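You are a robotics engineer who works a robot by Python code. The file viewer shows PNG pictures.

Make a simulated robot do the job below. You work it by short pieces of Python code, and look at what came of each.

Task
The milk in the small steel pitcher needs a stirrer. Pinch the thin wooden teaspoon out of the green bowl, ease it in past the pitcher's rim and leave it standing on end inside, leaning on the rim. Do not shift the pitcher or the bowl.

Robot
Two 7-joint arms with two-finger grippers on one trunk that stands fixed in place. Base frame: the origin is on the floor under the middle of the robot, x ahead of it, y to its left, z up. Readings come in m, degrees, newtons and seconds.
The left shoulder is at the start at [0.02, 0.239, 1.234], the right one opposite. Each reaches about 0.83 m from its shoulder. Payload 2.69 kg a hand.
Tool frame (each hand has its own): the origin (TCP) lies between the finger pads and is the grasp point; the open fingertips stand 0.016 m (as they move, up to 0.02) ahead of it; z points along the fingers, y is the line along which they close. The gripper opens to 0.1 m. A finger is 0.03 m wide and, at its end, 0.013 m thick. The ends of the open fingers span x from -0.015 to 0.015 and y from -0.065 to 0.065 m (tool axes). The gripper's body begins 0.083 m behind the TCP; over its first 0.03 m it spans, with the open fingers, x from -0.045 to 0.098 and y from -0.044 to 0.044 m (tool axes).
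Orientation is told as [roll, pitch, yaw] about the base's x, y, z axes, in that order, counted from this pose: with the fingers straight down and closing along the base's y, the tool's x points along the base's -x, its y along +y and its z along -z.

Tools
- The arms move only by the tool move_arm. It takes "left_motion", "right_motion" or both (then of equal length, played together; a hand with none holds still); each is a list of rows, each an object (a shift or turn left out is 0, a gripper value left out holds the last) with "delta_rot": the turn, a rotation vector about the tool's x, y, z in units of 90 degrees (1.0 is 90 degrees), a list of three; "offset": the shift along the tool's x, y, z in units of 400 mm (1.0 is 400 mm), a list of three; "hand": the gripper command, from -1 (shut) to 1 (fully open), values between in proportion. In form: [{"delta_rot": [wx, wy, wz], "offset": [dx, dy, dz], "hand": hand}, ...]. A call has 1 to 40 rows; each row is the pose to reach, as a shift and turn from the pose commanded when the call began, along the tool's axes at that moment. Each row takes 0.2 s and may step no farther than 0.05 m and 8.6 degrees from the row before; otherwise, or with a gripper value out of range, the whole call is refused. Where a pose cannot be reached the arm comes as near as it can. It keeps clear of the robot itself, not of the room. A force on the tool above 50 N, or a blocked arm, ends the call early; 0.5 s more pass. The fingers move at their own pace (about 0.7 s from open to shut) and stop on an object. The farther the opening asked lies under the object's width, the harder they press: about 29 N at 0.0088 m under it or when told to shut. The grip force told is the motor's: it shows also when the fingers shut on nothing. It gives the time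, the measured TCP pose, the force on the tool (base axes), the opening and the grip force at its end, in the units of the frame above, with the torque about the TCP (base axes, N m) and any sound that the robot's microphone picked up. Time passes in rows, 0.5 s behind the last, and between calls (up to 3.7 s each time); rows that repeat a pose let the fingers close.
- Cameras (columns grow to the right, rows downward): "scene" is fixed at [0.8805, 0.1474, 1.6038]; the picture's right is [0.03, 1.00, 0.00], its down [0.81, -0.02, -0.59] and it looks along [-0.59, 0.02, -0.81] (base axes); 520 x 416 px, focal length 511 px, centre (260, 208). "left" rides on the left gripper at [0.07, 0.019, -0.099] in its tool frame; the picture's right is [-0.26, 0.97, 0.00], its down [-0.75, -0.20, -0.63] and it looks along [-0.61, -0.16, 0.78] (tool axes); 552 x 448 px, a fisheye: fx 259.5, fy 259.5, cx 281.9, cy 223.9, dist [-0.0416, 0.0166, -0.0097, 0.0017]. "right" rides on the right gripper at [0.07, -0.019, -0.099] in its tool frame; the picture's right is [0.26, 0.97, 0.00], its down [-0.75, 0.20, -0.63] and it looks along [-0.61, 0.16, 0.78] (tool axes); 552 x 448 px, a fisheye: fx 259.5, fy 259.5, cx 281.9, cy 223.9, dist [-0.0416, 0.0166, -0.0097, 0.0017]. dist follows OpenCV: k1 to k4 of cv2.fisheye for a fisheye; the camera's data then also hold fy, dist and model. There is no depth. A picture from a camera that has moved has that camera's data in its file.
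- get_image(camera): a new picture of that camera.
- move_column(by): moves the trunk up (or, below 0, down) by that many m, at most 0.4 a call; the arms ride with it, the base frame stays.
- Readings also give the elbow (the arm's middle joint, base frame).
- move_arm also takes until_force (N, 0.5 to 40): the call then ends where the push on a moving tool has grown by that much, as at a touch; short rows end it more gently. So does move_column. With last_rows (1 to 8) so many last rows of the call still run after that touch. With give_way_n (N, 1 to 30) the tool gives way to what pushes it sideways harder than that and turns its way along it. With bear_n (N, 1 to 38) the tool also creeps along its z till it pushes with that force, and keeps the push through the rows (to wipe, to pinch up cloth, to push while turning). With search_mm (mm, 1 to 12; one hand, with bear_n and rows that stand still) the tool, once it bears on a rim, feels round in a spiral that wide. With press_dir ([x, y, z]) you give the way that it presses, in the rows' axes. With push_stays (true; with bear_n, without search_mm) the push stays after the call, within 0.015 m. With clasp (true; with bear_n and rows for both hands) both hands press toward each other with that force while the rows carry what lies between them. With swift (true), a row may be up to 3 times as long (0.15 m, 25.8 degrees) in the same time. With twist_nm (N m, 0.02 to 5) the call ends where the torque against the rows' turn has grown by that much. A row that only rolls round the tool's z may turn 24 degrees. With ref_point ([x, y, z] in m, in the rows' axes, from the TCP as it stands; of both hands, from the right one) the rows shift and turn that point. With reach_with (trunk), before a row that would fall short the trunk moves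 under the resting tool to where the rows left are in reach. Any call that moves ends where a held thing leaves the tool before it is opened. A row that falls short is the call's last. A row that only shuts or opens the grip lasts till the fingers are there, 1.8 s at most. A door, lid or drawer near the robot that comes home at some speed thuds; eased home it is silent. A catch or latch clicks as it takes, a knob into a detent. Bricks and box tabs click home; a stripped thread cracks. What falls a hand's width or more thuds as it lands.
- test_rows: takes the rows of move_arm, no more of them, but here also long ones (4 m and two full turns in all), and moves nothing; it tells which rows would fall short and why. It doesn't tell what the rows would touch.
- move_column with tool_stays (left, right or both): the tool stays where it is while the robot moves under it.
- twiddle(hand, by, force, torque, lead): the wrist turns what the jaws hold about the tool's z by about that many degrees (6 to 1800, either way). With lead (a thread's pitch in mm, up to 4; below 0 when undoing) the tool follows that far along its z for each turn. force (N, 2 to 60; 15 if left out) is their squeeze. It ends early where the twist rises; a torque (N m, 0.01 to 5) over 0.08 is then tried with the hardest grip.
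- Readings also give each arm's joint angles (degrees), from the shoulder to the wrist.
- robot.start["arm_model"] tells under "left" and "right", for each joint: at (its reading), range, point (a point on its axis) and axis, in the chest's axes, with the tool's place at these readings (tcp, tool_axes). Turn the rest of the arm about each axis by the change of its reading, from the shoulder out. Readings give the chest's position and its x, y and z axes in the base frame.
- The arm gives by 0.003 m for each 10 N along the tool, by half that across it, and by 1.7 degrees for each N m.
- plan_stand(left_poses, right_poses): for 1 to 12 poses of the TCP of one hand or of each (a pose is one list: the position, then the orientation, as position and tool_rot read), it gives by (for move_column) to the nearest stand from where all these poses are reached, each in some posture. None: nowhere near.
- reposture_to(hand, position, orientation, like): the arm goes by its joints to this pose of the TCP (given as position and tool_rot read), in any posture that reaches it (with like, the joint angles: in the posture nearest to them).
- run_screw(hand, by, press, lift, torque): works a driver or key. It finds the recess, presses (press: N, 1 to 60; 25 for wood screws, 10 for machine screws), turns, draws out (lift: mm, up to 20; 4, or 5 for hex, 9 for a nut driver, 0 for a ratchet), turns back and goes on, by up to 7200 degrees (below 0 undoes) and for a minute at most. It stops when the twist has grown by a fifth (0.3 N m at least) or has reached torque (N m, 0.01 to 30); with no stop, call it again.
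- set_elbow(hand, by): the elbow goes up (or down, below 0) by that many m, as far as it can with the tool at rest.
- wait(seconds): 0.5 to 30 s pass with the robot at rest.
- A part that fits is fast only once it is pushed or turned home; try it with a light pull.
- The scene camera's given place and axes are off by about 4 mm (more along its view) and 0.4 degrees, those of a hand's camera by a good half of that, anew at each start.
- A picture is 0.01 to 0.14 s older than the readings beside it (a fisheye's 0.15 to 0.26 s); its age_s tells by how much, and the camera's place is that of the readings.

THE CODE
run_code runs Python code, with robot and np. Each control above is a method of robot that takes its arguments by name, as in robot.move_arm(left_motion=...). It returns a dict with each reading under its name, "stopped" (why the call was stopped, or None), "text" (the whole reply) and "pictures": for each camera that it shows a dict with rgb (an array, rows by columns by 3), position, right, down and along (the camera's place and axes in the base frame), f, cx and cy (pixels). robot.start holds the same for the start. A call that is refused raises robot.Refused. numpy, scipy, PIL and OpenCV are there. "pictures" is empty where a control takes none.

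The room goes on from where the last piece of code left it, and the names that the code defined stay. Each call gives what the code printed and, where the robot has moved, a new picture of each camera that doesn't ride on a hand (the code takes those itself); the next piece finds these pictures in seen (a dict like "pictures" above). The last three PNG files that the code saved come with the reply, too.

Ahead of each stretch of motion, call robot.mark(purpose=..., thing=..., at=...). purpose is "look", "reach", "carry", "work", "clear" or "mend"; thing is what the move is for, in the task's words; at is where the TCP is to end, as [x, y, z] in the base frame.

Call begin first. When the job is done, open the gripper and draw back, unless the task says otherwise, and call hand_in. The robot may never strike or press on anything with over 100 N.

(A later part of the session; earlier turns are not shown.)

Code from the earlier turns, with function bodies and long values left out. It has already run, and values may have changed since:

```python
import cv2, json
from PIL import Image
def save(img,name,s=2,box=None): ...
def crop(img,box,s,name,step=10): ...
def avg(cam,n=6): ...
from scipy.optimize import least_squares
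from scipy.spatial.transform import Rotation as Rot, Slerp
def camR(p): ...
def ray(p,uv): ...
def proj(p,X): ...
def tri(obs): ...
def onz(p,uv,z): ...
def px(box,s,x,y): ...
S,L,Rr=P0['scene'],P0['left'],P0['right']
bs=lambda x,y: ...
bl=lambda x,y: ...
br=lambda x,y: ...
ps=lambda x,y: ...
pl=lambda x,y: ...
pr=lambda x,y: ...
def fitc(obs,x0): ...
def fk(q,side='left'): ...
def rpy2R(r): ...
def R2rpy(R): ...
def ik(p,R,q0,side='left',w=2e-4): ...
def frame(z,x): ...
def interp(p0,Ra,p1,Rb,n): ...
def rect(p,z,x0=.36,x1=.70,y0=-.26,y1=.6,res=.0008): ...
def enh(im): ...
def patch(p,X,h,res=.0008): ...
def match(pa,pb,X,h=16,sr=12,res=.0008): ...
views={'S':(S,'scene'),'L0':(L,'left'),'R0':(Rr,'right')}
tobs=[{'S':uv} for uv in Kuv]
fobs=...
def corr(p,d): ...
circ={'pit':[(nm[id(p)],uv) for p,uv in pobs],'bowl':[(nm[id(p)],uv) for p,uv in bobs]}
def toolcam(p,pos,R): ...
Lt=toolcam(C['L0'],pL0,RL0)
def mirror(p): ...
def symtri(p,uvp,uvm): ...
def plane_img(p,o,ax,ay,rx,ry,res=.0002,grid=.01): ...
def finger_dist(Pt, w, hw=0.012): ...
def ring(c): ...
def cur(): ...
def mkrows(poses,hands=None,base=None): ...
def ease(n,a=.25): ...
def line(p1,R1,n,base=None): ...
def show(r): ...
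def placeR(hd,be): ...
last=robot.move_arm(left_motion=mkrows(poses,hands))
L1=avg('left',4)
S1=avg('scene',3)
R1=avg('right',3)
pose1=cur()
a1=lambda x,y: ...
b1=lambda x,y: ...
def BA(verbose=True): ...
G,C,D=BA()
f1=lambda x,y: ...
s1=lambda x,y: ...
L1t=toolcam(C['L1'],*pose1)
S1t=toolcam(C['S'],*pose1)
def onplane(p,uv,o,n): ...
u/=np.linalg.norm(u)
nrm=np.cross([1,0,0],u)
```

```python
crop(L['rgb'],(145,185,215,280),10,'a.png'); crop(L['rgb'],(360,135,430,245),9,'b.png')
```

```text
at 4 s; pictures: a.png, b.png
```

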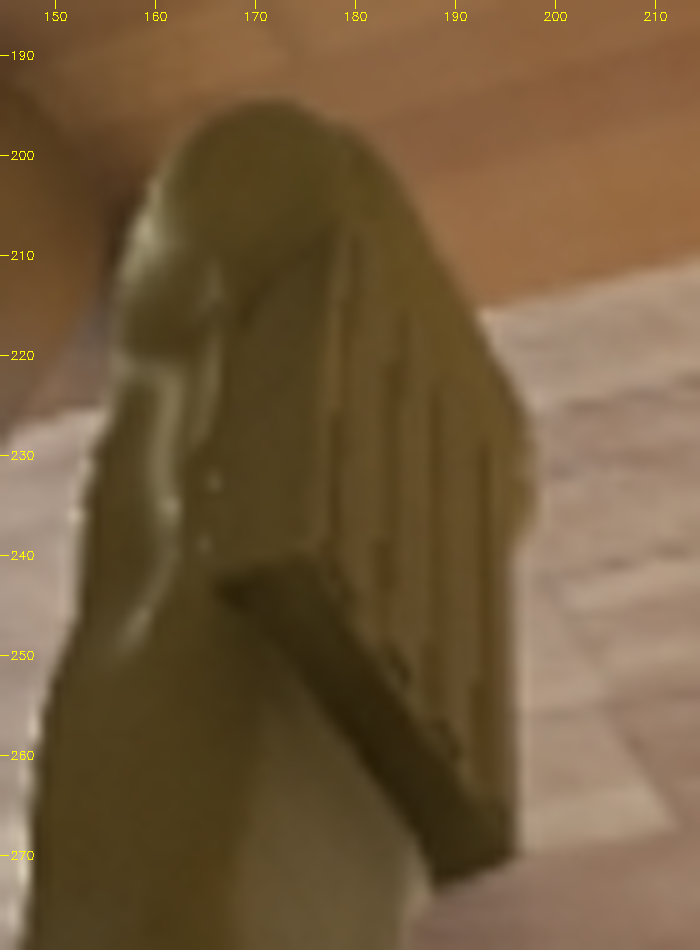

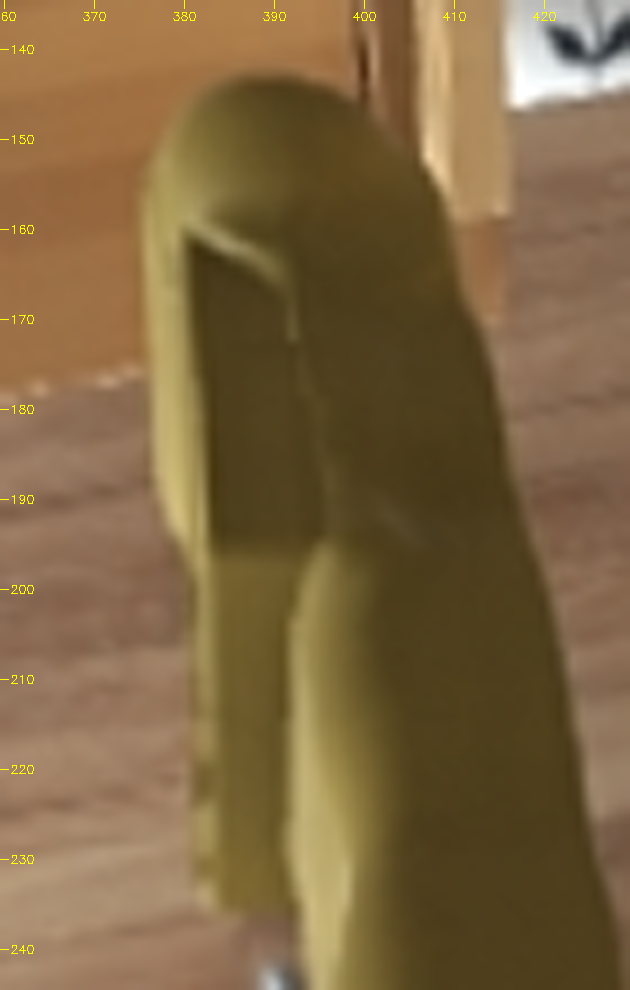

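```python
m0=lambda x,y:px((145,185),10,x,y); p0_=lambda x,y:px((360,135),9,x,y)
print('pad near',symtri(L1t,p0_(208,555),m0(315,558))); print('pad far',symtri(L1t,p0_(195,912),m0(520,855)))
print('sphere near',symtri(L1t,p0_(283,213),m0(275,225))); print('sphere far',symtri(L1t,p0_(280,460),m0(425,470)))
def grip_pose(s,tdeg,zc):
    u=G['neck']-G['hend'];u/=np.linalg.norm(u); h=np.array([u[0],u[1],0]);h/=np.linalg.norm(h); t=np.radians(tdeg)
    zt=h*np.sin(t)+np.array([0,0,-np.cos(t)]); return G['hend']+s*u-zc*zt,frame(zt,u)
for s in(.026,.028):
    pg,Rg=grip_pose(s,25,.009); print(pg,R2rpy(Rg),finger_dist((ring(G['bowl'])-pg)@Rg,.024).min()-.002,(pg+Rg@[-.008,0,.0115])[2]-.0075, pose1[1].T@(pg-pose1[0]))
```

```text
pad near (array([ 0.0091,  0.0439, -0.0212]), array([ 0.0091,  0.0439, -0.0211]))
pad far (array([-0.0092,  0.0422, -0.0235]), array([-0.0089,  0.0422, -0.0232]))
sphere near (array([0.0074, 0.0592, 0.0103]), array([0.0085, 0.0592, 0.0109]))
sphere far (array([-0.009 ,  0.0585,  0.0108]), array([-0.0097,  0.0585,  0.0103]))
[0.4534 0.2614 0.8905] [  0.      25.     -90.4901] 0.006165200583757559 0.8692446712064279 [0.0006 0.0028 0.0733]
[0.4534 0.2631 0.8916] [  0.      25.     -90.4901] 0.007777787507760033 0.870322106173935 [0.0026 0.0028 0.073 ]
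at 4 s; pictures: none, as the robot has not moved
```

```python
pg,Rg=grip_pose(.027,25,.007); pg[0]-=.0002
robot.mark(purpose='reach',thing='thin wooden teaspoon',at=pg.round(4).tolist())
last=robot.move_arm(left_motion=mkrows(line(pg,Rg,12)),until_force=2.0); show(last); print(pg)
L2=avg('left',4); S2=avg('scene',3); pose2=cur()
save(L2['rgb'],'a.png'); crop(S2['rgb'],(280,200,400,300),9,'b.png')
```

```text
{'stopped': None, 't': 8.0, 'left_position': [0.4533, 0.2623, 0.8895], 'left_tool_rot': [-0.1, 24.9, -90.3], 'left_wrist_force': [-0.8, 0.4, 0.1], 'left_ft_torque': [0.01, -0.01, 0.02], 'left_gripper_width': 0.0236, 'left_gripper_force': 0.1, 'left_joint angles': [118.2, -13.4, -1.3, 99.9, -40.0, -27.5, -41.8], 'left_elbow': [0.3135, 0.1647, 1.3526], "left joints allow a turn about the tool's z of": [150.0, -30.0], 'chest position': [0.021, 0.0016, 1.2325]}
[0.4532 0.2631 0.8893]
at 8 s; pictures: scene, a.png, b.png
```

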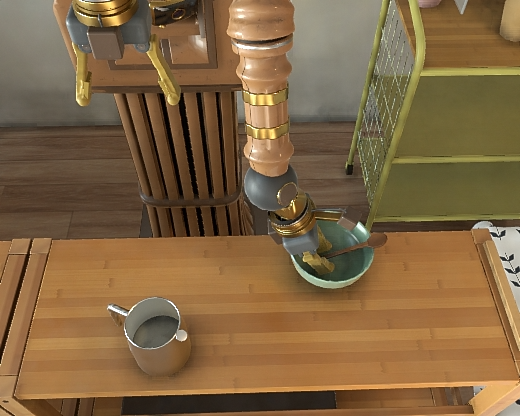

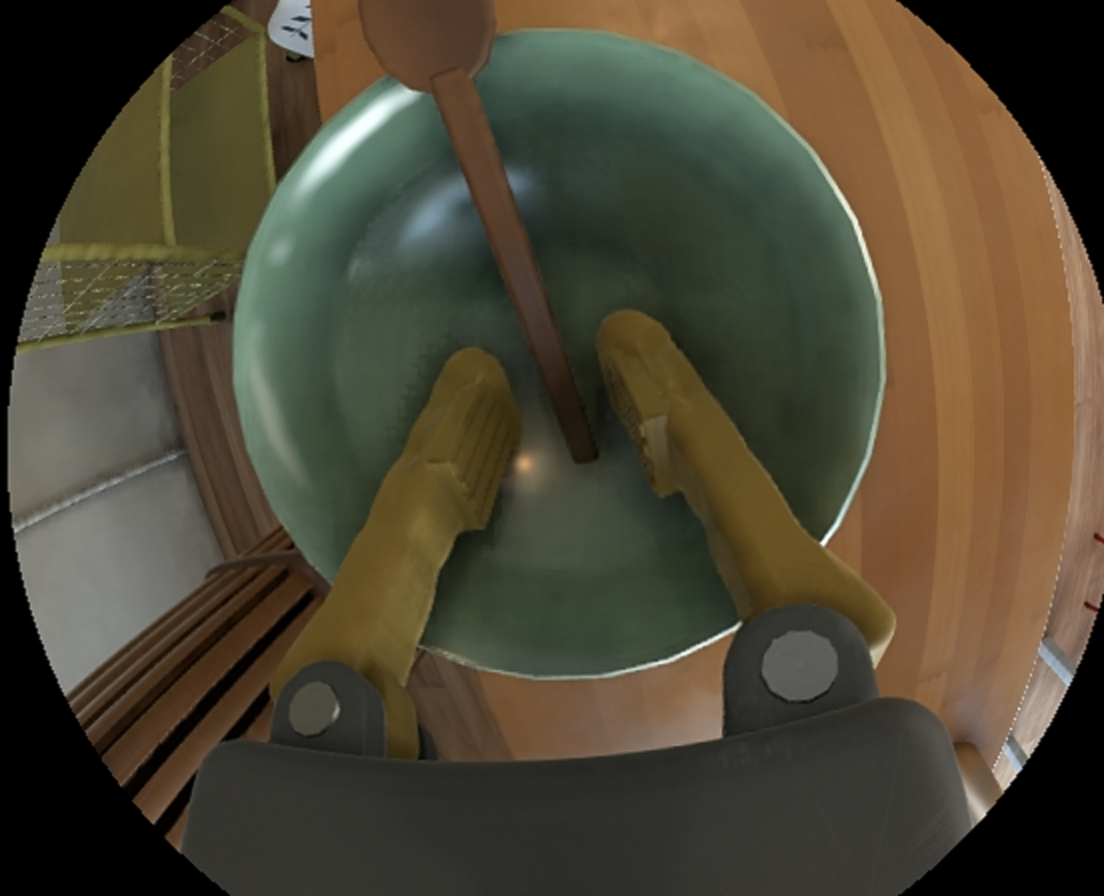

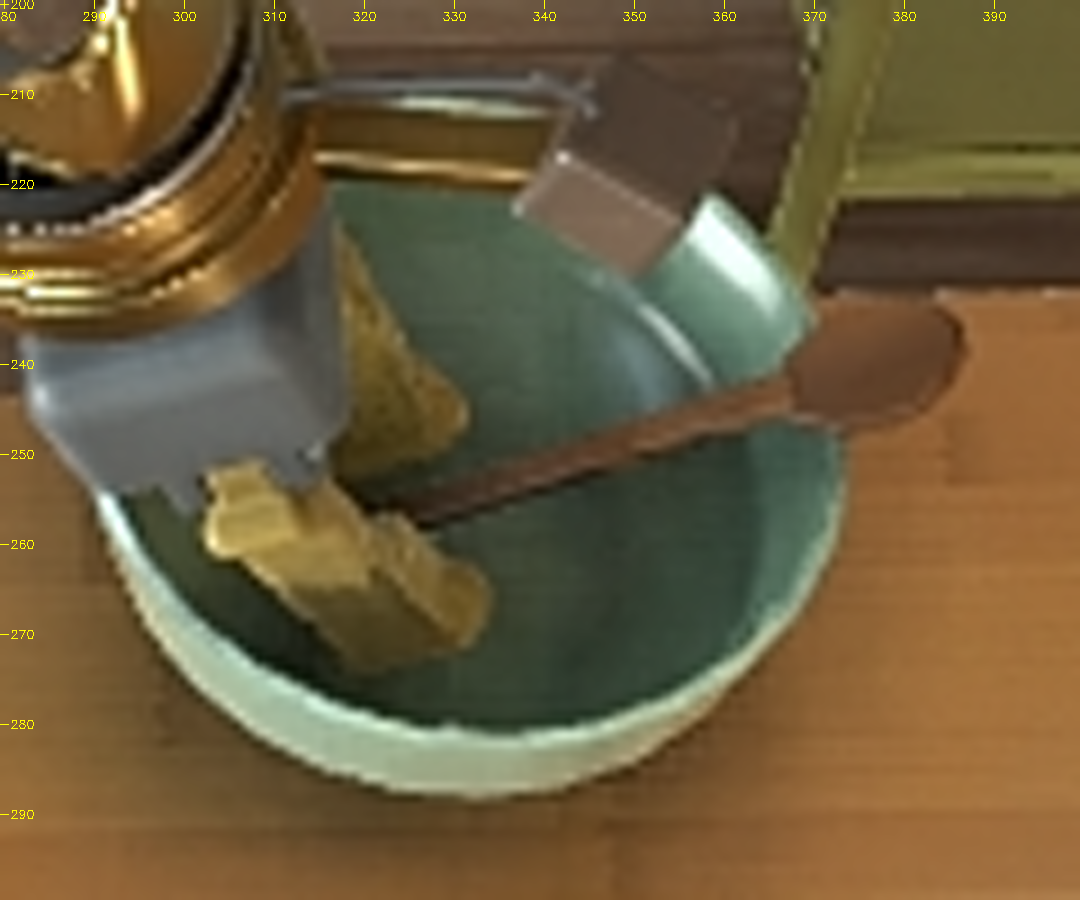

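```python
h2=lambda x,y:np.array([x/2-.5,y/2-.5])
views['L2']=(L2,'left'); fobs['hend']['L2']=h2(586,460); fobs['neck']['L2']=h2(447,71)
circ['bowl']+=[('L2',h2(*a)) for a in [(560,31),(680,59),(790,136),(855,230),(883,340),(866,470),(835,533),(700,646),(570,677),(470,663),(290,555),(245,450),(236,340),(265,210),(330,124)]]
for o in tobs:
    X=onz(C['S'],o['S'],G['table']); pc=corr(L2,D['left']); q=proj(pc,X)[0]
    if not(10<q[0]<540 and 10<q[1]<350): continue
    uv,c=match(C['S'],pc,X,sr=7)
    if c>.75:o['L2']=uv
G,C,D=BA()
for f in('hend','neck','tip'): print(f,pose2[1].T@(G[f]-pose2[0]))
L2t=toolcam(C['L2'],*pose2);S2t=toolcam(C['S'],*pose2);print(L2t['position'])
print('sph +y',tri([(L2t,f1(800,180)),(S2t,bs(452,600))]))
print('sph -y',tri([(L2t,f1(255,305)),(S2t,bs(428,410))]))
```

```text
rms 0.9171782080308097 max 7.134272789411777
cams [[-0.0036 -0.0014 -0.0075 -0.0023  0.0076 -0.0026]
 [ 0.0015  0.0023  0.0017 -0.0017  0.0014 -0.0004]
 [ 0.0019  0.0003 -0.     -0.0001  0.001  -0.0014]]
['L0', 'R0', 'L1', 'R1', 'L2'] [[ 0.0002 -0.      0.0001 -0.0007 -0.0001  0.0006]
 [-0.0002 -0.      0.0003  0.0001 -0.0005 -0.0003]
 [ 0.0001 -0.0005  0.0003  0.0005 -0.0001  0.0005]
 [ 0.0006  0.     -0.0003 -0.0001  0.0007  0.    ]
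 [-0.0001  0.0022 -0.0001 -0.0001  0.0004 -0.0021]]
table 0.8606958513106654 0.002194998604740022
hend [0.4539 0.2437 0.8657] [0.0011 0.0009 0.003 ] {'S': [0.1, 0.3], 'L0': [0.6, -0.3], 'L1': [0.2, -0.3], 'L2': [-0.1, 0.5]}
neck [0.4549 0.3349 0.926 ] [0.001  0.0011 0.0022] {'S': [0.6, -0.2], 'L0': [0.2, 0.0], 'R0': [0.4, 1.0], 'L1': [0.0, -0.1], 'L2': [0.0, 0.4]}
tip [0.4553 0.3616 0.9403] [0.0013 0.0011 0.0025] {'S': [0.0, 0.1], 'L0': [-0.0, -0.5], 'R0': [-0.4, 0.5]}
headc [0.4548 0.3473 0.9317] [0.0011 0.0011 0.0022] {'S': [-0.2, 0.1], 'L0': [0.1, -0.3], 'R0': [-0.2, 0.5], 'L1': [-0.0, 0.0]}
spout [0.6136 0.0518 0.9573] [0.0018 0.0015 0.0022] {'S': [-0.3, 0.1], 'L0': [0.0, -0.1], 'R0': [0.3, 0.1]}
knee [ 0.5636 -0.0526  0.9468] [0.0017 0.0018 0.0023] {'S': [-0.0, 0.3], 'L0': [-0.8, -0.0], 'R0': [0.3, 0.0]}
pit [0.5945 0.0116 0.9588 0.0371] [0.0016 0.0014 0.0019 0.0002]
bowl [0.4548 0.276  0.9223 0.0661] [0.001  0.0008 0.002  0.0003]
hend [-0.0269  0.0007  0.0138]
neck [ 0.0812  0.0012 -0.0026]
tip [ 0.1115  0.0014 -0.0043]
[ 0.0687  0.0199 -0.101 ]
sph +y (array([0.0109, 0.0202, 0.0092]), [array([ 0.1, -0.6]), array([-0.2, -0.1])])
sph -y (array([ 0.0117, -0.0187,  0.0073]), [array([-0.1,  0.1]), array([0., 0.])])
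at 8 s; pictures: none, as the robot has not moved
```

```python
p0,Ra=cur(); pg=p0+Ra@np.array([-.002,.0003,.0033])
robot.mark(purpose='reach',thing='thin wooden teaspoon',at=pg.round(4).tolist())
ps_=[(p0+(pg-p0)*t,Ra) for t in(.6,1,1,1)]
last=robot.move_arm(left_motion=mkrows(ps_,[-.56,-.68,-.8,-.95])); show(last)
L3=avg('left',4); S3=avg('scene',3); pose3=cur()
save(L3['rgb'],'a.png'); crop(S3['rgb'],(280,200,400,300),9,'b.png')
```

```text
{'stopped': None, 't': 9.7, 'left_position': [0.4537, 0.2637, 0.8864], 'left_tool_rot': [0.0, 24.9, -90.7], 'left_wrist_force': [-0.6, 0.1, -0.1], 'left_mean force': [0.16, -0.22, -0.6], 'left_ft_torque': [-0.03, 0.02, 0.0], 'left_gripper_width': 0.0079, 'left_gripper_force': 12.2, 'left_joint angles': [117.5, -13.7, -1.6, 99.5, -40.2, -27.0, -41.7], 'left_elbow': [0.3112, 0.1642, 1.3515], "left joints allow a turn about the tool's z of": [150.0, -30.0], 'chest position': [0.0211, 0.0016, 1.2325]}
at 10 s; pictures: scene, a.png, b.png
```

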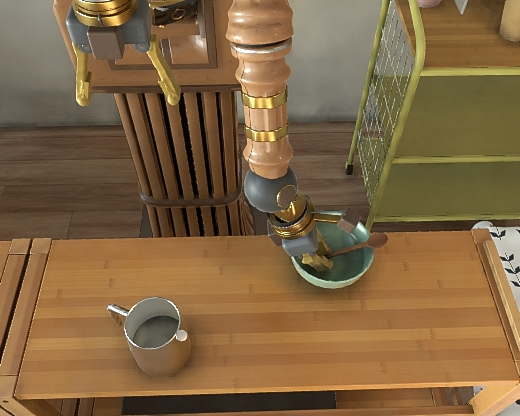

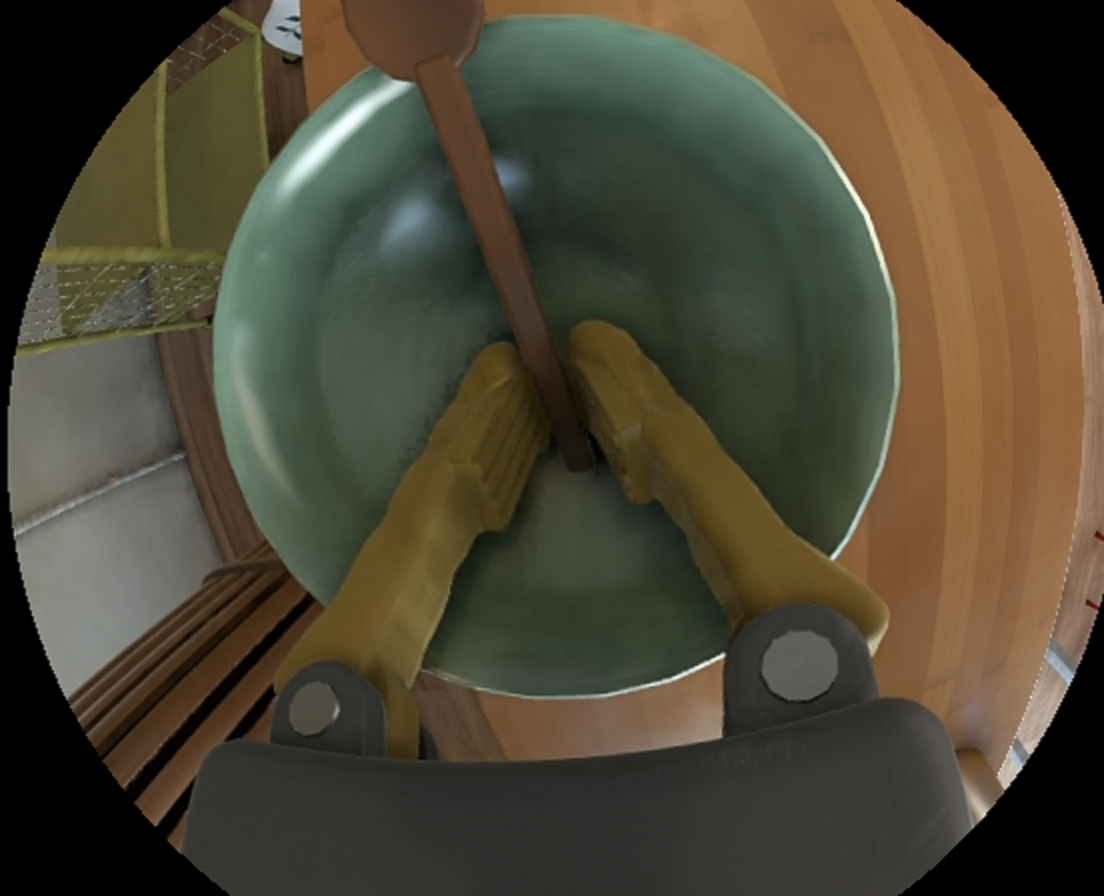

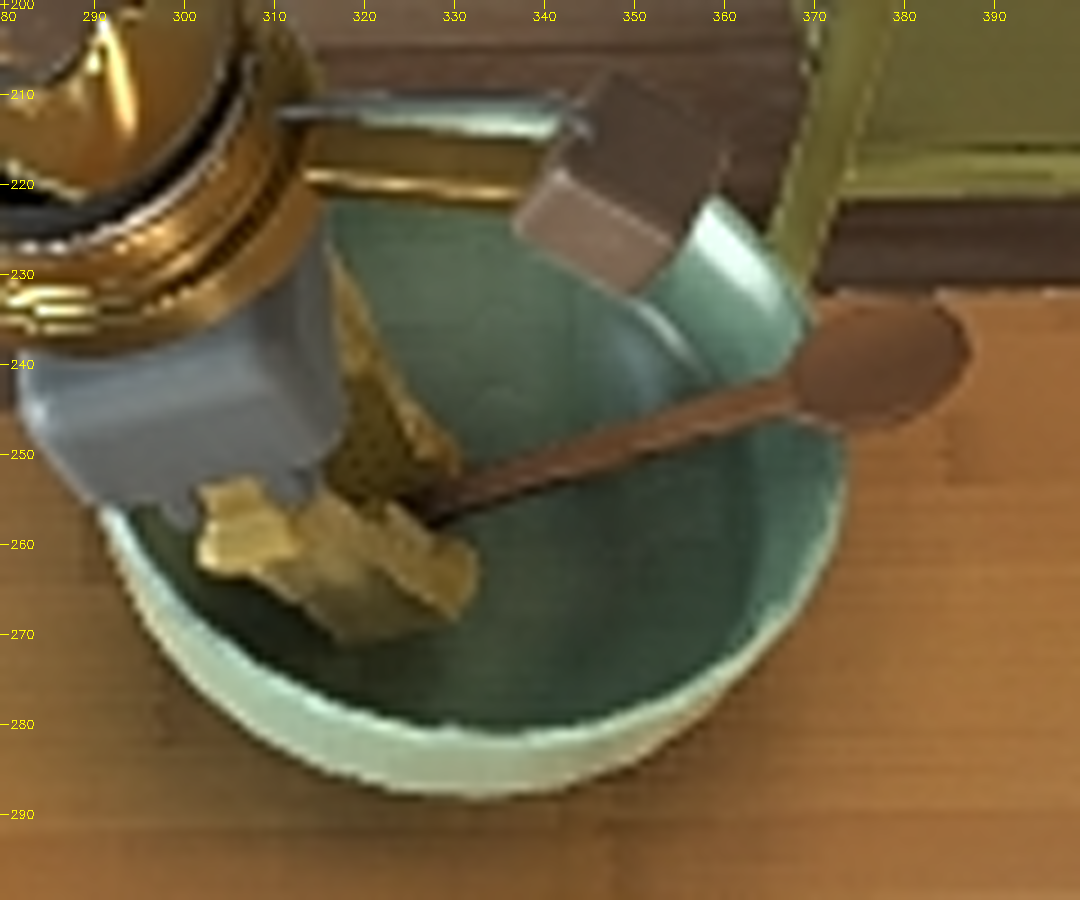

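```python
tipT=np.array([.1135,0,-.0076]); endT=np.array([-.025,0,.0105]); uT=(endT-tipT)/np.linalg.norm(endT-tipT)
pit=np.array([.594,.012,.9593,.037]); zf=.864; HD=-45; hv=np.array([np.cos(np.radians(HD)),np.sin(np.radians(HD)),0])
def place(be,h):
    R=placeR(HD,be); up=R@uT; tip=np.r_[pit[:2],pit[2]]+h*hv-up*(pit[2]-zf)/up[2]; return tip-R@tipT,R,tip
for be in(6,9,12,15):
    print(be,[(h,round(1000*(finger_dist((ring(pit)-place(be,h)[0])@place(be,h)[1],.018).min()-.001),1).item(),round(float((place(be,h)[2][:2]-pit[:2])@hv[:2]),3)) for h in(.008,.012,.016,.02)])
pp,Rp,tip=place(10,.014); pabove=pp+[0,0,pit[2]-zf+.025]; print(pp,pabove,R2rpy(Rp))
p0,Ra=cur()
def bez(P,t):
    t=np.asarray(t)[:,None]; return (1-t)**3*P[0]+3*(1-t)**2*t*P[1]+3*(1-t)*t**2*P[2]+t**3*P[3]
P=[p0,p0+[0,0.005,.21],pabove+[-.06,.12,.02],pabove]
tt=np.linspace(0,1,400); B=bez(P,tt); sl=np.r_[0,np.cumsum(np.linalg.norm(np.diff(B,axis=0),axis=1))]
n=28; e=ease(n,.25); pts=bez(P,np.interp(e*sl[-1],sl,tt)); rr=np.r_[np.zeros(5),ease(n-5,.25)].clip(0,1)
slp=Slerp([0,1],Rot.from_matrix([Ra,Rp])); poses=[(p,slp(r).as_matrix()) for p,r in zip(pts,rr)]
print(np.degrees(Rot.from_matrix(Ra.T@Rp).magnitude()))
for p,R in poses: print(p,p+R@tipT,p+R@[.098,0,-.09],round(finger_dist((ring(G['bowl'])-p)@R,.008).min(),4))
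print(robot.test_rows(left_motion=mkrows(poses+[(pp,Rp)]))['text'])
```

```text
6 [(0.008, 6.1, -0.015), (0.012, 4.4, -0.011), (0.016, 2.7, -0.007), (0.02, 1.4, -0.003)]
9 [(0.008, 5.8, -0.02), (0.012, 3.6, -0.016), (0.016, 1.3, -0.012), (0.02, 0.1, -0.008)]
12 [(0.008, 5.7, -0.026), (0.012, 3.5, -0.022), (0.016, 0.9, -0.018), (0.02, -1.3, -0.014)]
15 [(0.008, 4.9, -0.031), (0.012, 3.6, -0.027), (0.016, 1.0, -0.023), (0.02, -1.5, -0.019)]
[0.602  0.004  0.9745] [0.602  0.004  1.0948] [  0. -80. -45.]
111.66329702036609
[0.4537 0.2637 0.8885] [0.4549 0.3635 0.9432] [0.4543 0.3147 1.0114] 0.0108
[0.4537 0.2638 0.8947] [0.455  0.3636 0.9494] [0.4544 0.3148 1.0176] 0.0138
[0.4539 0.2638 0.9048] [0.4552 0.3635 0.9595] [0.4546 0.3147 1.0277] 0.0185
[0.4544 0.2633 0.9181] [0.4556 0.363  0.9728] [0.455  0.3143 1.041 ] 0.0247
[0.4554 0.262  0.934 ] [0.4566 0.3618 0.9887] [0.456  0.313  1.0569] 0.031
[0.457  0.2597 0.9516] [0.4576 0.3602 1.005 ] [0.4568 0.3123 1.0738] 0.0366
[0.4595 0.2561 0.9698] [0.458  0.3584 1.0195] [0.4568 0.3131 1.09  ] 0.0432
[0.4627 0.2511 0.9877] [0.4583 0.3561 1.0313] [0.4561 0.3148 1.1043] 0.0549
[0.4669 0.2446 1.0049] [0.4586 0.3524 1.0404] [0.4552 0.3167 1.1161] 0.0679
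[0.4719 0.2365 1.0211] [0.4596 0.3466 1.0468] [0.4543 0.3175 1.1253] 0.0813
[0.4779 0.2268 1.0362] [0.4615 0.3384 1.0512] [0.454  0.3163 1.1317] 0.095
[0.4847 0.2156 1.0497] [0.4646 0.3275 1.0537] [0.4547 0.3126 1.1356] 0.1087
[0.4922 0.203  1.0616] [0.4689 0.3141 1.0545] [0.4562 0.3065 1.1371] 0.1196
[0.5003 0.1893 1.0717] [0.4742 0.2985 1.0536] [0.4586 0.298  1.136 ] 0.131
[0.5089 0.1747 1.08  ] [0.4805 0.281  1.0511] [0.4616 0.2875 1.1325] 0.1429
[0.5177 0.1595 1.0868] [0.4875 0.2617 1.0471] [0.4653 0.275  1.1269] 0.1554
[0.5267 0.1437 1.092 ] [0.4952 0.241  1.0421] [0.4696 0.2608 1.1194] 0.1684
[0.5358 0.1277 1.0959] [0.5036 0.2189 1.0361] [0.4745 0.2449 1.1103] 0.1744
[0.5449 0.1114 1.0986] [0.5125 0.1958 1.0295] [0.4799 0.2275 1.1   ] 0.1647
[0.554  0.095  1.1002] [0.522  0.1716 1.0225] [0.4858 0.2086 1.0885] 0.1568
[0.5631 0.0784 1.1009] [0.5319 0.1467 1.0154] [0.4922 0.1883 1.0763] 0.1519
[0.5719 0.0619 1.1008] [0.5422 0.1211 1.0082] [0.499  0.1668 1.0636] 0.1492
[0.5803 0.0462 1.0999] [0.5525 0.0958 1.0013] [0.506  0.145  1.0507] 0.1478
[0.5877 0.0321 1.0986] [0.5622 0.0722 0.9952] [0.5126 0.1241 1.0385] 0.1422
[0.5937 0.0203 1.0972] [0.5706 0.0519 0.9904] [0.5185 0.1056 1.0282] 0.1348
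[0.5982 0.0114 1.0959] [0.5772 0.0364 0.987 ] [0.5232 0.0912 1.0203] 0.1316
[0.601  0.0059 1.0951] [0.5813 0.0266 0.985 ] [0.5262 0.0819 1.0155] 0.131
[0.602  0.004  1.0948] [0.5827 0.0233 0.9843] [0.5272 0.0788 1.0139] 0.1311
every row is in reach
at 10 s; pictures: scene
```

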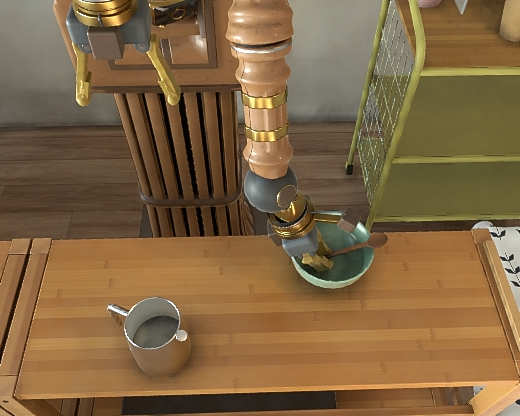

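```python
robot.mark(purpose='carry',thing='thin wooden teaspoon',at=pp.round(4).tolist())
last=robot.move_arm(left_motion=mkrows(poses)); show(last)
L4=avg('left',4); S4=avg('scene',3); R4=avg('right',4); pose4=cur()
save(L4['rgb'],'a.png'); crop(S4['rgb'],(80,230,240,385),6,'b.png'); crop(R4['rgb'],(200,180,400,360),5,'c.png')
```

```text
{'stopped': None, 't': 16.6, 'left_position': [0.6025, 0.0022, 1.0926], 'left_tool_rot': [2.5, -80.0, -47.4], 'left_wrist_force': [0.1, 0.0, -0.5], 'left_ft_torque': [0.02, 0.01, -0.02], 'left_gripper_width': 0.0079, 'left_gripper_force': 12.5, 'left_joint angles': [99.7, 30.4, 59.4, 101.1, -30.6, 27.8, -49.4], 'left_elbow': [0.3134, 0.38, 1.2635], "left joints allow a turn about the tool's z of": [190.0, -360.0], 'chest position': [0.0211, 0.0016, 1.2325]}
at 17 s; pictures: scene, a.png, b.png, c.png
```

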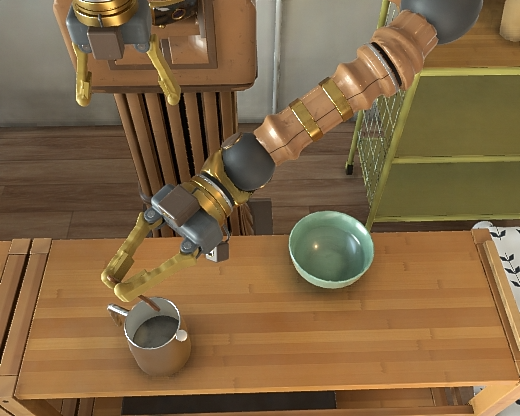

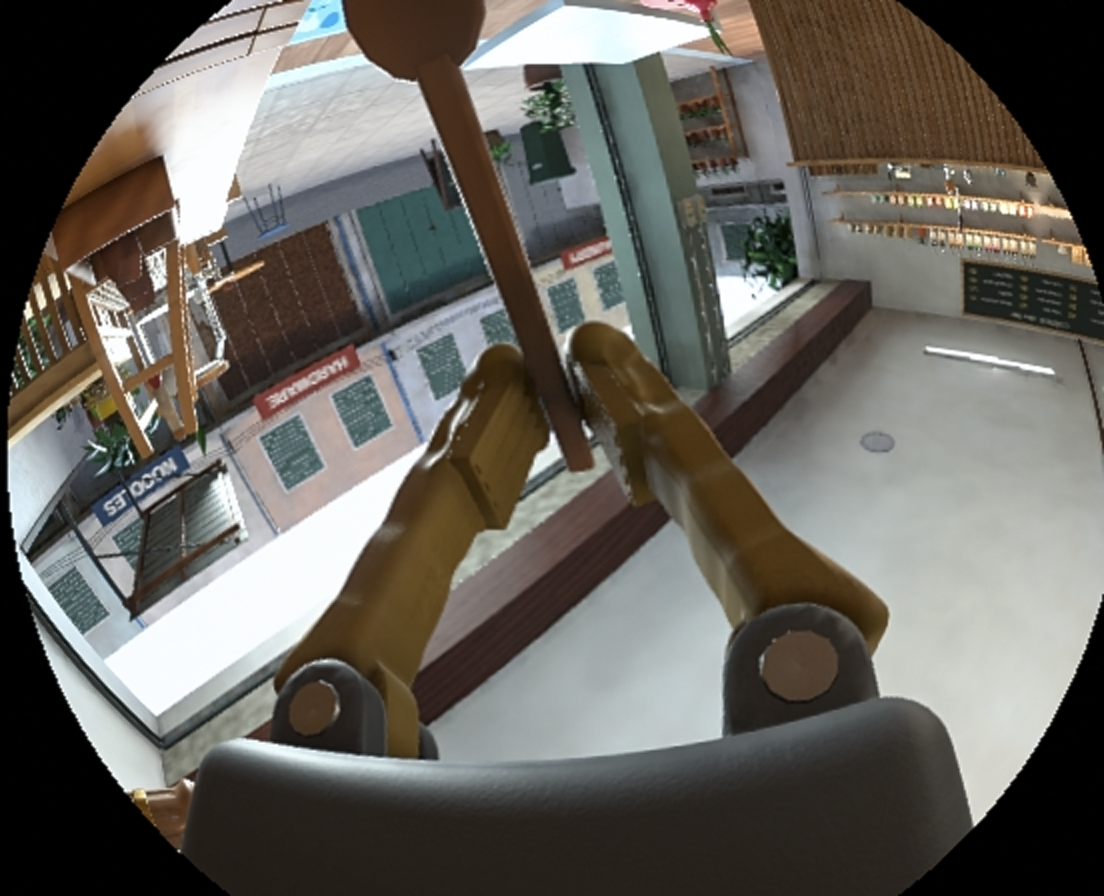

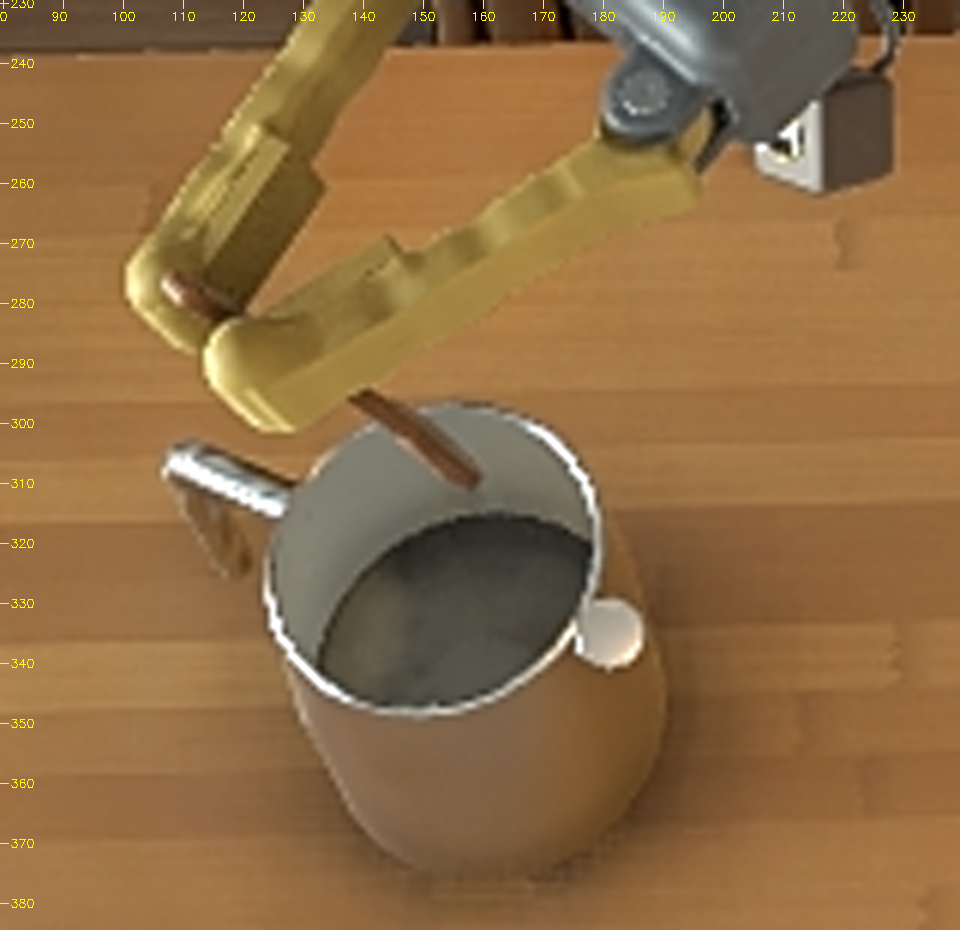

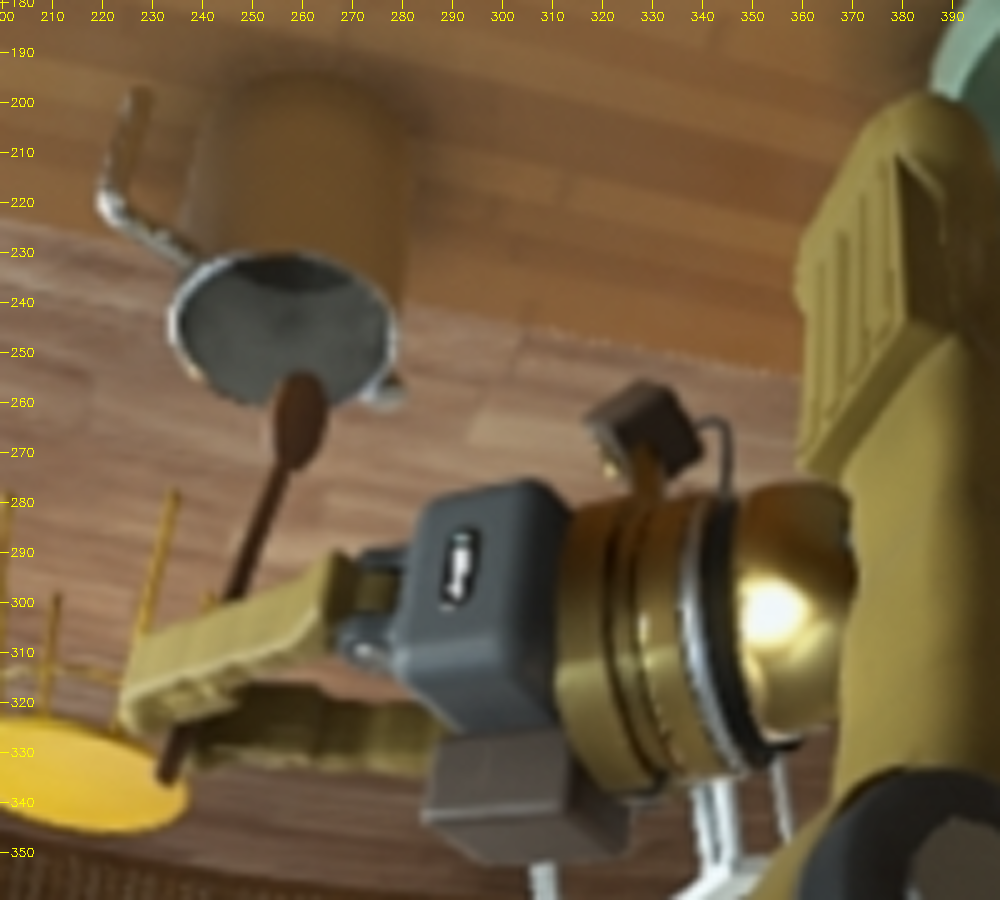

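```python
s4=lambda x,y:px((80,230),6,x,y); r4=lambda x,y:px((200,180),5,x,y)
g=lambda p:cv2.cvtColor(p['rgb'],cv2.COLOR_RGB2GRAY).astype(np.float32)[90:250,190:290]
print('shift R1->R4',cv2.phaseCorrelate(g(R1),g(R4)))
Rc=dict(C['R1']); Rc['rgb']=R4['rgb']
T=lambda X:pose4[1].T@(X-pose4[0])
for n_,a,b in [('tip',s4(475,486),r4(303,371)),('end',s4(172,283),r4(165,781)),('spout',s4(610,634),r4(388,393)),('knee',s4(182,459),r4(110,203)),('sph-y top',s4(165,283),r4(145,705))]:
    X,r=tri([(C['S'],a),(Rc,b)]); print(n_,X,r,T(X))
print(G['spout'],G['knee'],G['pit'])
# floor edge of the pitcher
for z in(.863,.866,.87,.88,.9):
    print(z,[round(float(np.hypot(*(onz(C['S'],ps(*a),z)[:2]-G['pit'][:2]))),4) for a in[(330,555),(380,440),(470,350),(620,305),(720,322),(785,360)]])
print('outer base',[round(float(np.hypot(*(onz(C[n],uv,.861)[:2]-G['pit'][:2]))),4) for n,uv in[('R0',pr(550,88)),('L0',pl(650,130)),('S',ps(620,915)),('S',ps(850,790))]])
```

```text
shift R1->R4 ((-0.021228365418082262, 0.04808008061175428), 0.9760939736366272)
tip [0.5875 0.0206 0.9785] [array([-1.9,  0.4]), array([ 1.6, -0. ])] [ 0.1165  0.0016 -0.0035]
end [ 0.6105 -0.0075  1.1171] [array([ 1. , -0.1]), array([-0.8,  0.1])] [-0.0263 -0.001   0.0081]
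spout [0.6134 0.052  0.9565] [array([ 0., -0.]), array([-0.,  0.])] [ 0.1391  0.0419 -0.0034]
knee [ 0.5631 -0.0525  0.9466] [array([-0.2,  0. ]), array([ 0.2, -0. ])] [ 0.1415 -0.0676  0.0358]
sph-y top [ 0.601  -0.0149  1.0998] [array([ 0.2, -0. ]), array([-0.2,  0. ])] [-0.0091 -0.0131  0.0096]
[0.6136 0.0518 0.9573] [ 0.5636 -0.0526  0.9468] [0.5945 0.0116 0.9588 0.0371]
0.863 [0.0483, 0.0521, 0.0549, 0.0542, 0.0517, 0.0487]
0.866 [0.0473, 0.0507, 0.0534, 0.0528, 0.0504, 0.0477]
0.87 [0.046, 0.0489, 0.0514, 0.0509, 0.0488, 0.0464]
0.88 [0.0428, 0.0445, 0.0464, 0.0462, 0.0449, 0.0433]
0.9 [0.0374, 0.0361, 0.0366, 0.037, 0.0376, 0.0381]
outer base [0.043, 0.0425, 0.0414, 0.0419]
at 17 s; pictures: none, as the robot has not moved
```

```python
tipT=np.array([.1145,.0005,-.006]); endT=np.array([-.0255,0,.009]); uT=(endT-tipT)/np.linalg.norm(endT-tipT)
pit=np.array([.5945,.0116,.9588,.037]); zf=.862
pp,Rp,tip=place(10,.011); print(pp,tip,finger_dist((ring(pit)-pp)@Rp,.016,.010).min()-.001)
p0,Ra=cur(); dz=p0[2]-pp[2]
st=np.r_[.002,.004,np.full(20,.0049),.004,.003,.002,.0015,.0012,.001,.001,.001,.001]; f=np.cumsum(st)/st.sum(); print(dz,st.sum())
slp=Slerp([0,1],Rot.from_matrix([Ra,Rp]))
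poses=[]
for t in f:
    a=min(1,t/.6); p=p0+(pp-p0)*np.array([a,a,t]); poses.append((p,slp(a).as_matrix()))
robot.mark(purpose='carry',thing='thin wooden teaspoon',at=pp.round(4).tolist())
last=robot.move_arm(left_motion=mkrows(poses),until_force=1.5); show(last)
L5=avg('left',4); S5=avg('scene',3); R5=avg('right',4); pose5=cur()
save(L5['rgb'],'a.png'); crop(S5['rgb'],(90,260,240,385),7,'b.png'); crop(R5['rgb'],(200,170,360,300),6,'c.png')
```

```text
[0.6006 0.0053 0.9737] [0.5828 0.0239 0.862 ] 0.004799801318272139
0.11888140134610381 0.1197
{'stopped': None, 't': 23.7, 'left_position': [0.5988, 0.0039, 0.9749], 'left_tool_rot': [-0.7, -80.0, -44.5], 'left_wrist_force': [0.0, 0.2, -0.4], 'left_ft_torque': [-0.01, -0.02, -0.01], 'left_gripper_width': 0.0079, 'left_gripper_force': 13.1, 'left_joint angles': [79.4, 29.1, 65.8, 90.3, -51.5, 27.8, -42.8], 'left_elbow': [0.3063, 0.3715, 1.1667], "left joints allow a turn about the tool's z of": [190.0, -360.0], 'chest position': [0.0211, 0.0016, 1.232]}
at 24 s; pictures: scene, a.png, b.png, c.png
```

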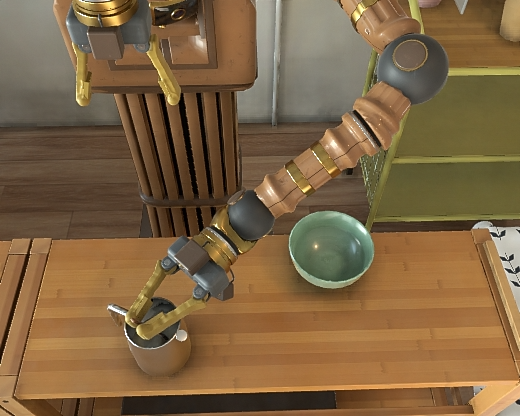

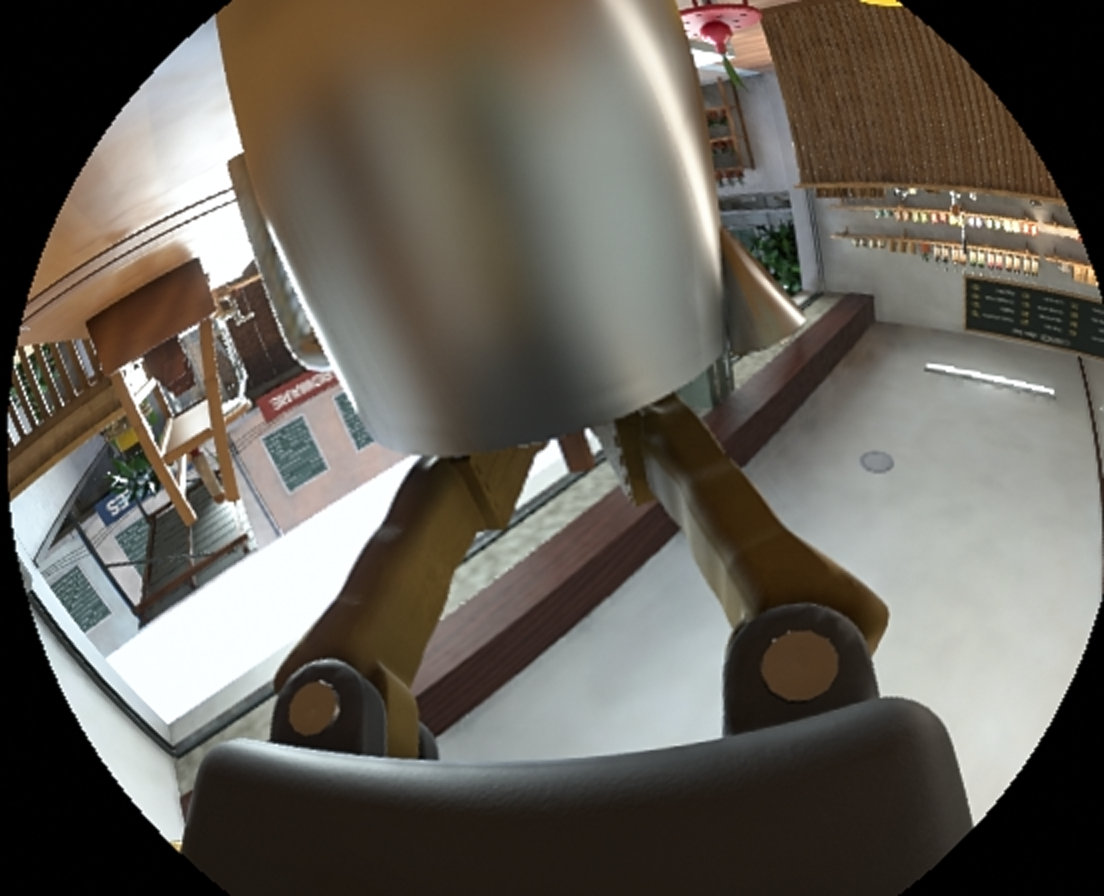

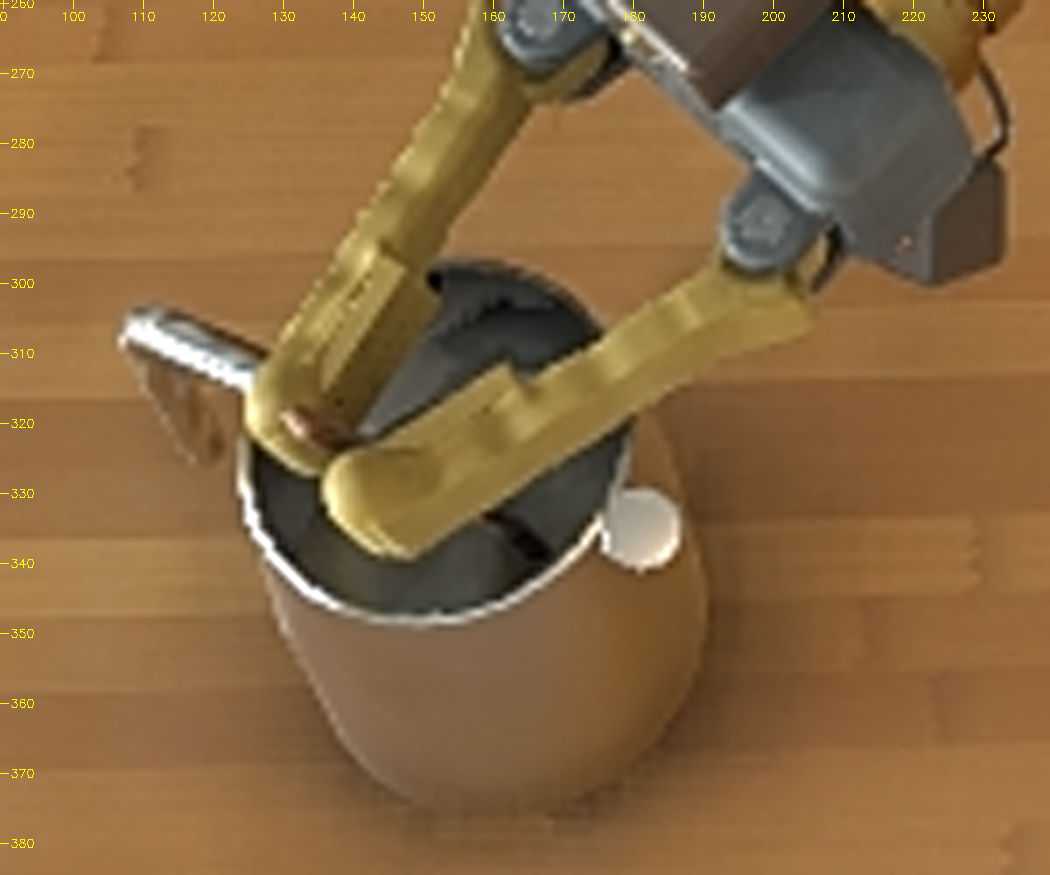

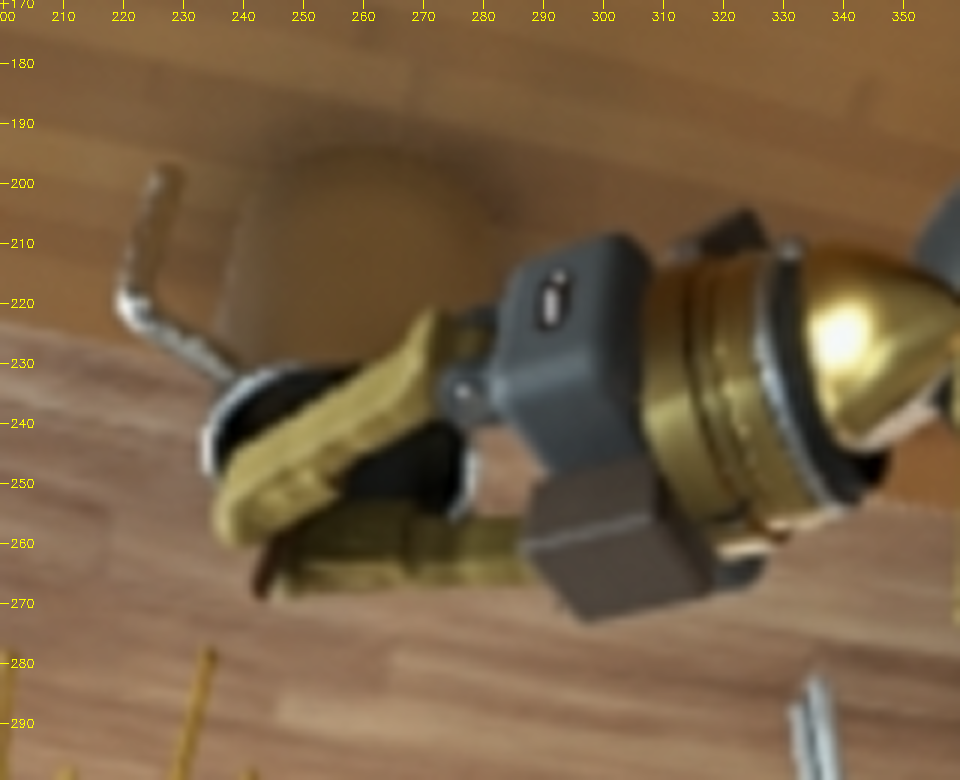

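```python
s5=lambda x,y:px((90,260),7,x,y); r5=lambda x,y:px((200,170),6,x,y)
T=lambda X:pose5[1].T@(X-pose5[0])
for n_,a,b in [('end',s5(297,421),r5(262,596)),('knee',s5(142,324),r5(130,303)),('sph-y top',s5(287,410),r5(243,517))]:
    X,r=tri([(C['S'],a),(Rc,b)]); print(n_,X,r,T(X))
print('tip',pose5[0]+pose5[1]@tipT)
L5c=corr(L5,D['left'])
for uv in[(400,453),(480,452),(560,437),(620,417),(700,375)]:
    o,d=ray(L5c,h2(*uv)); a=d[:2]@d[:2]; b=(o[:2]-pit[:2])@d[:2]; c=((o[:2]-pit[:2])**2).sum()-.038**2; disc=b*b-a*c
    X=o+d*(-b-np.sqrt(max(disc,0)))/a; print(X,T(X))
Image.fromarray(np.hstack([crop(p['rgb'],(265,195,315,255),8,None) for p in(L3,L4,L5)])).save('a.png')
```

```text
end [ 0.6083 -0.0048  0.9994] [array([ 0.8, -0.1]), array([-0.7,  0. ])] [-0.0264  0.0006  0.0084]
knee [ 0.5629 -0.0528  0.9467] [array([-0.4,  0. ]), array([ 0.3, -0. ])] [ 0.0253 -0.0654  0.0196]
sph-y top [ 0.5982 -0.0124  0.9818] [array([-0.1,  0. ]), array([ 0., -0.])] [-0.0087 -0.0119  0.0098]
tip [0.5808 0.0224 0.8632]
[0.5579 0.0217 0.9567] [ 0.0251 -0.0165 -0.0377]
[0.565  0.0356 0.9571] [ 0.0256 -0.0016 -0.0425]
[0.5737 0.0434 0.9577] [ 0.0249  0.0101 -0.042 ]
[0.5819 0.0474 0.9579] [ 0.0241  0.0187 -0.0392]
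[0.5996 0.0493 0.9588] [ 0.0213  0.0326 -0.0284]
at 24 s; pictures: a.png
```

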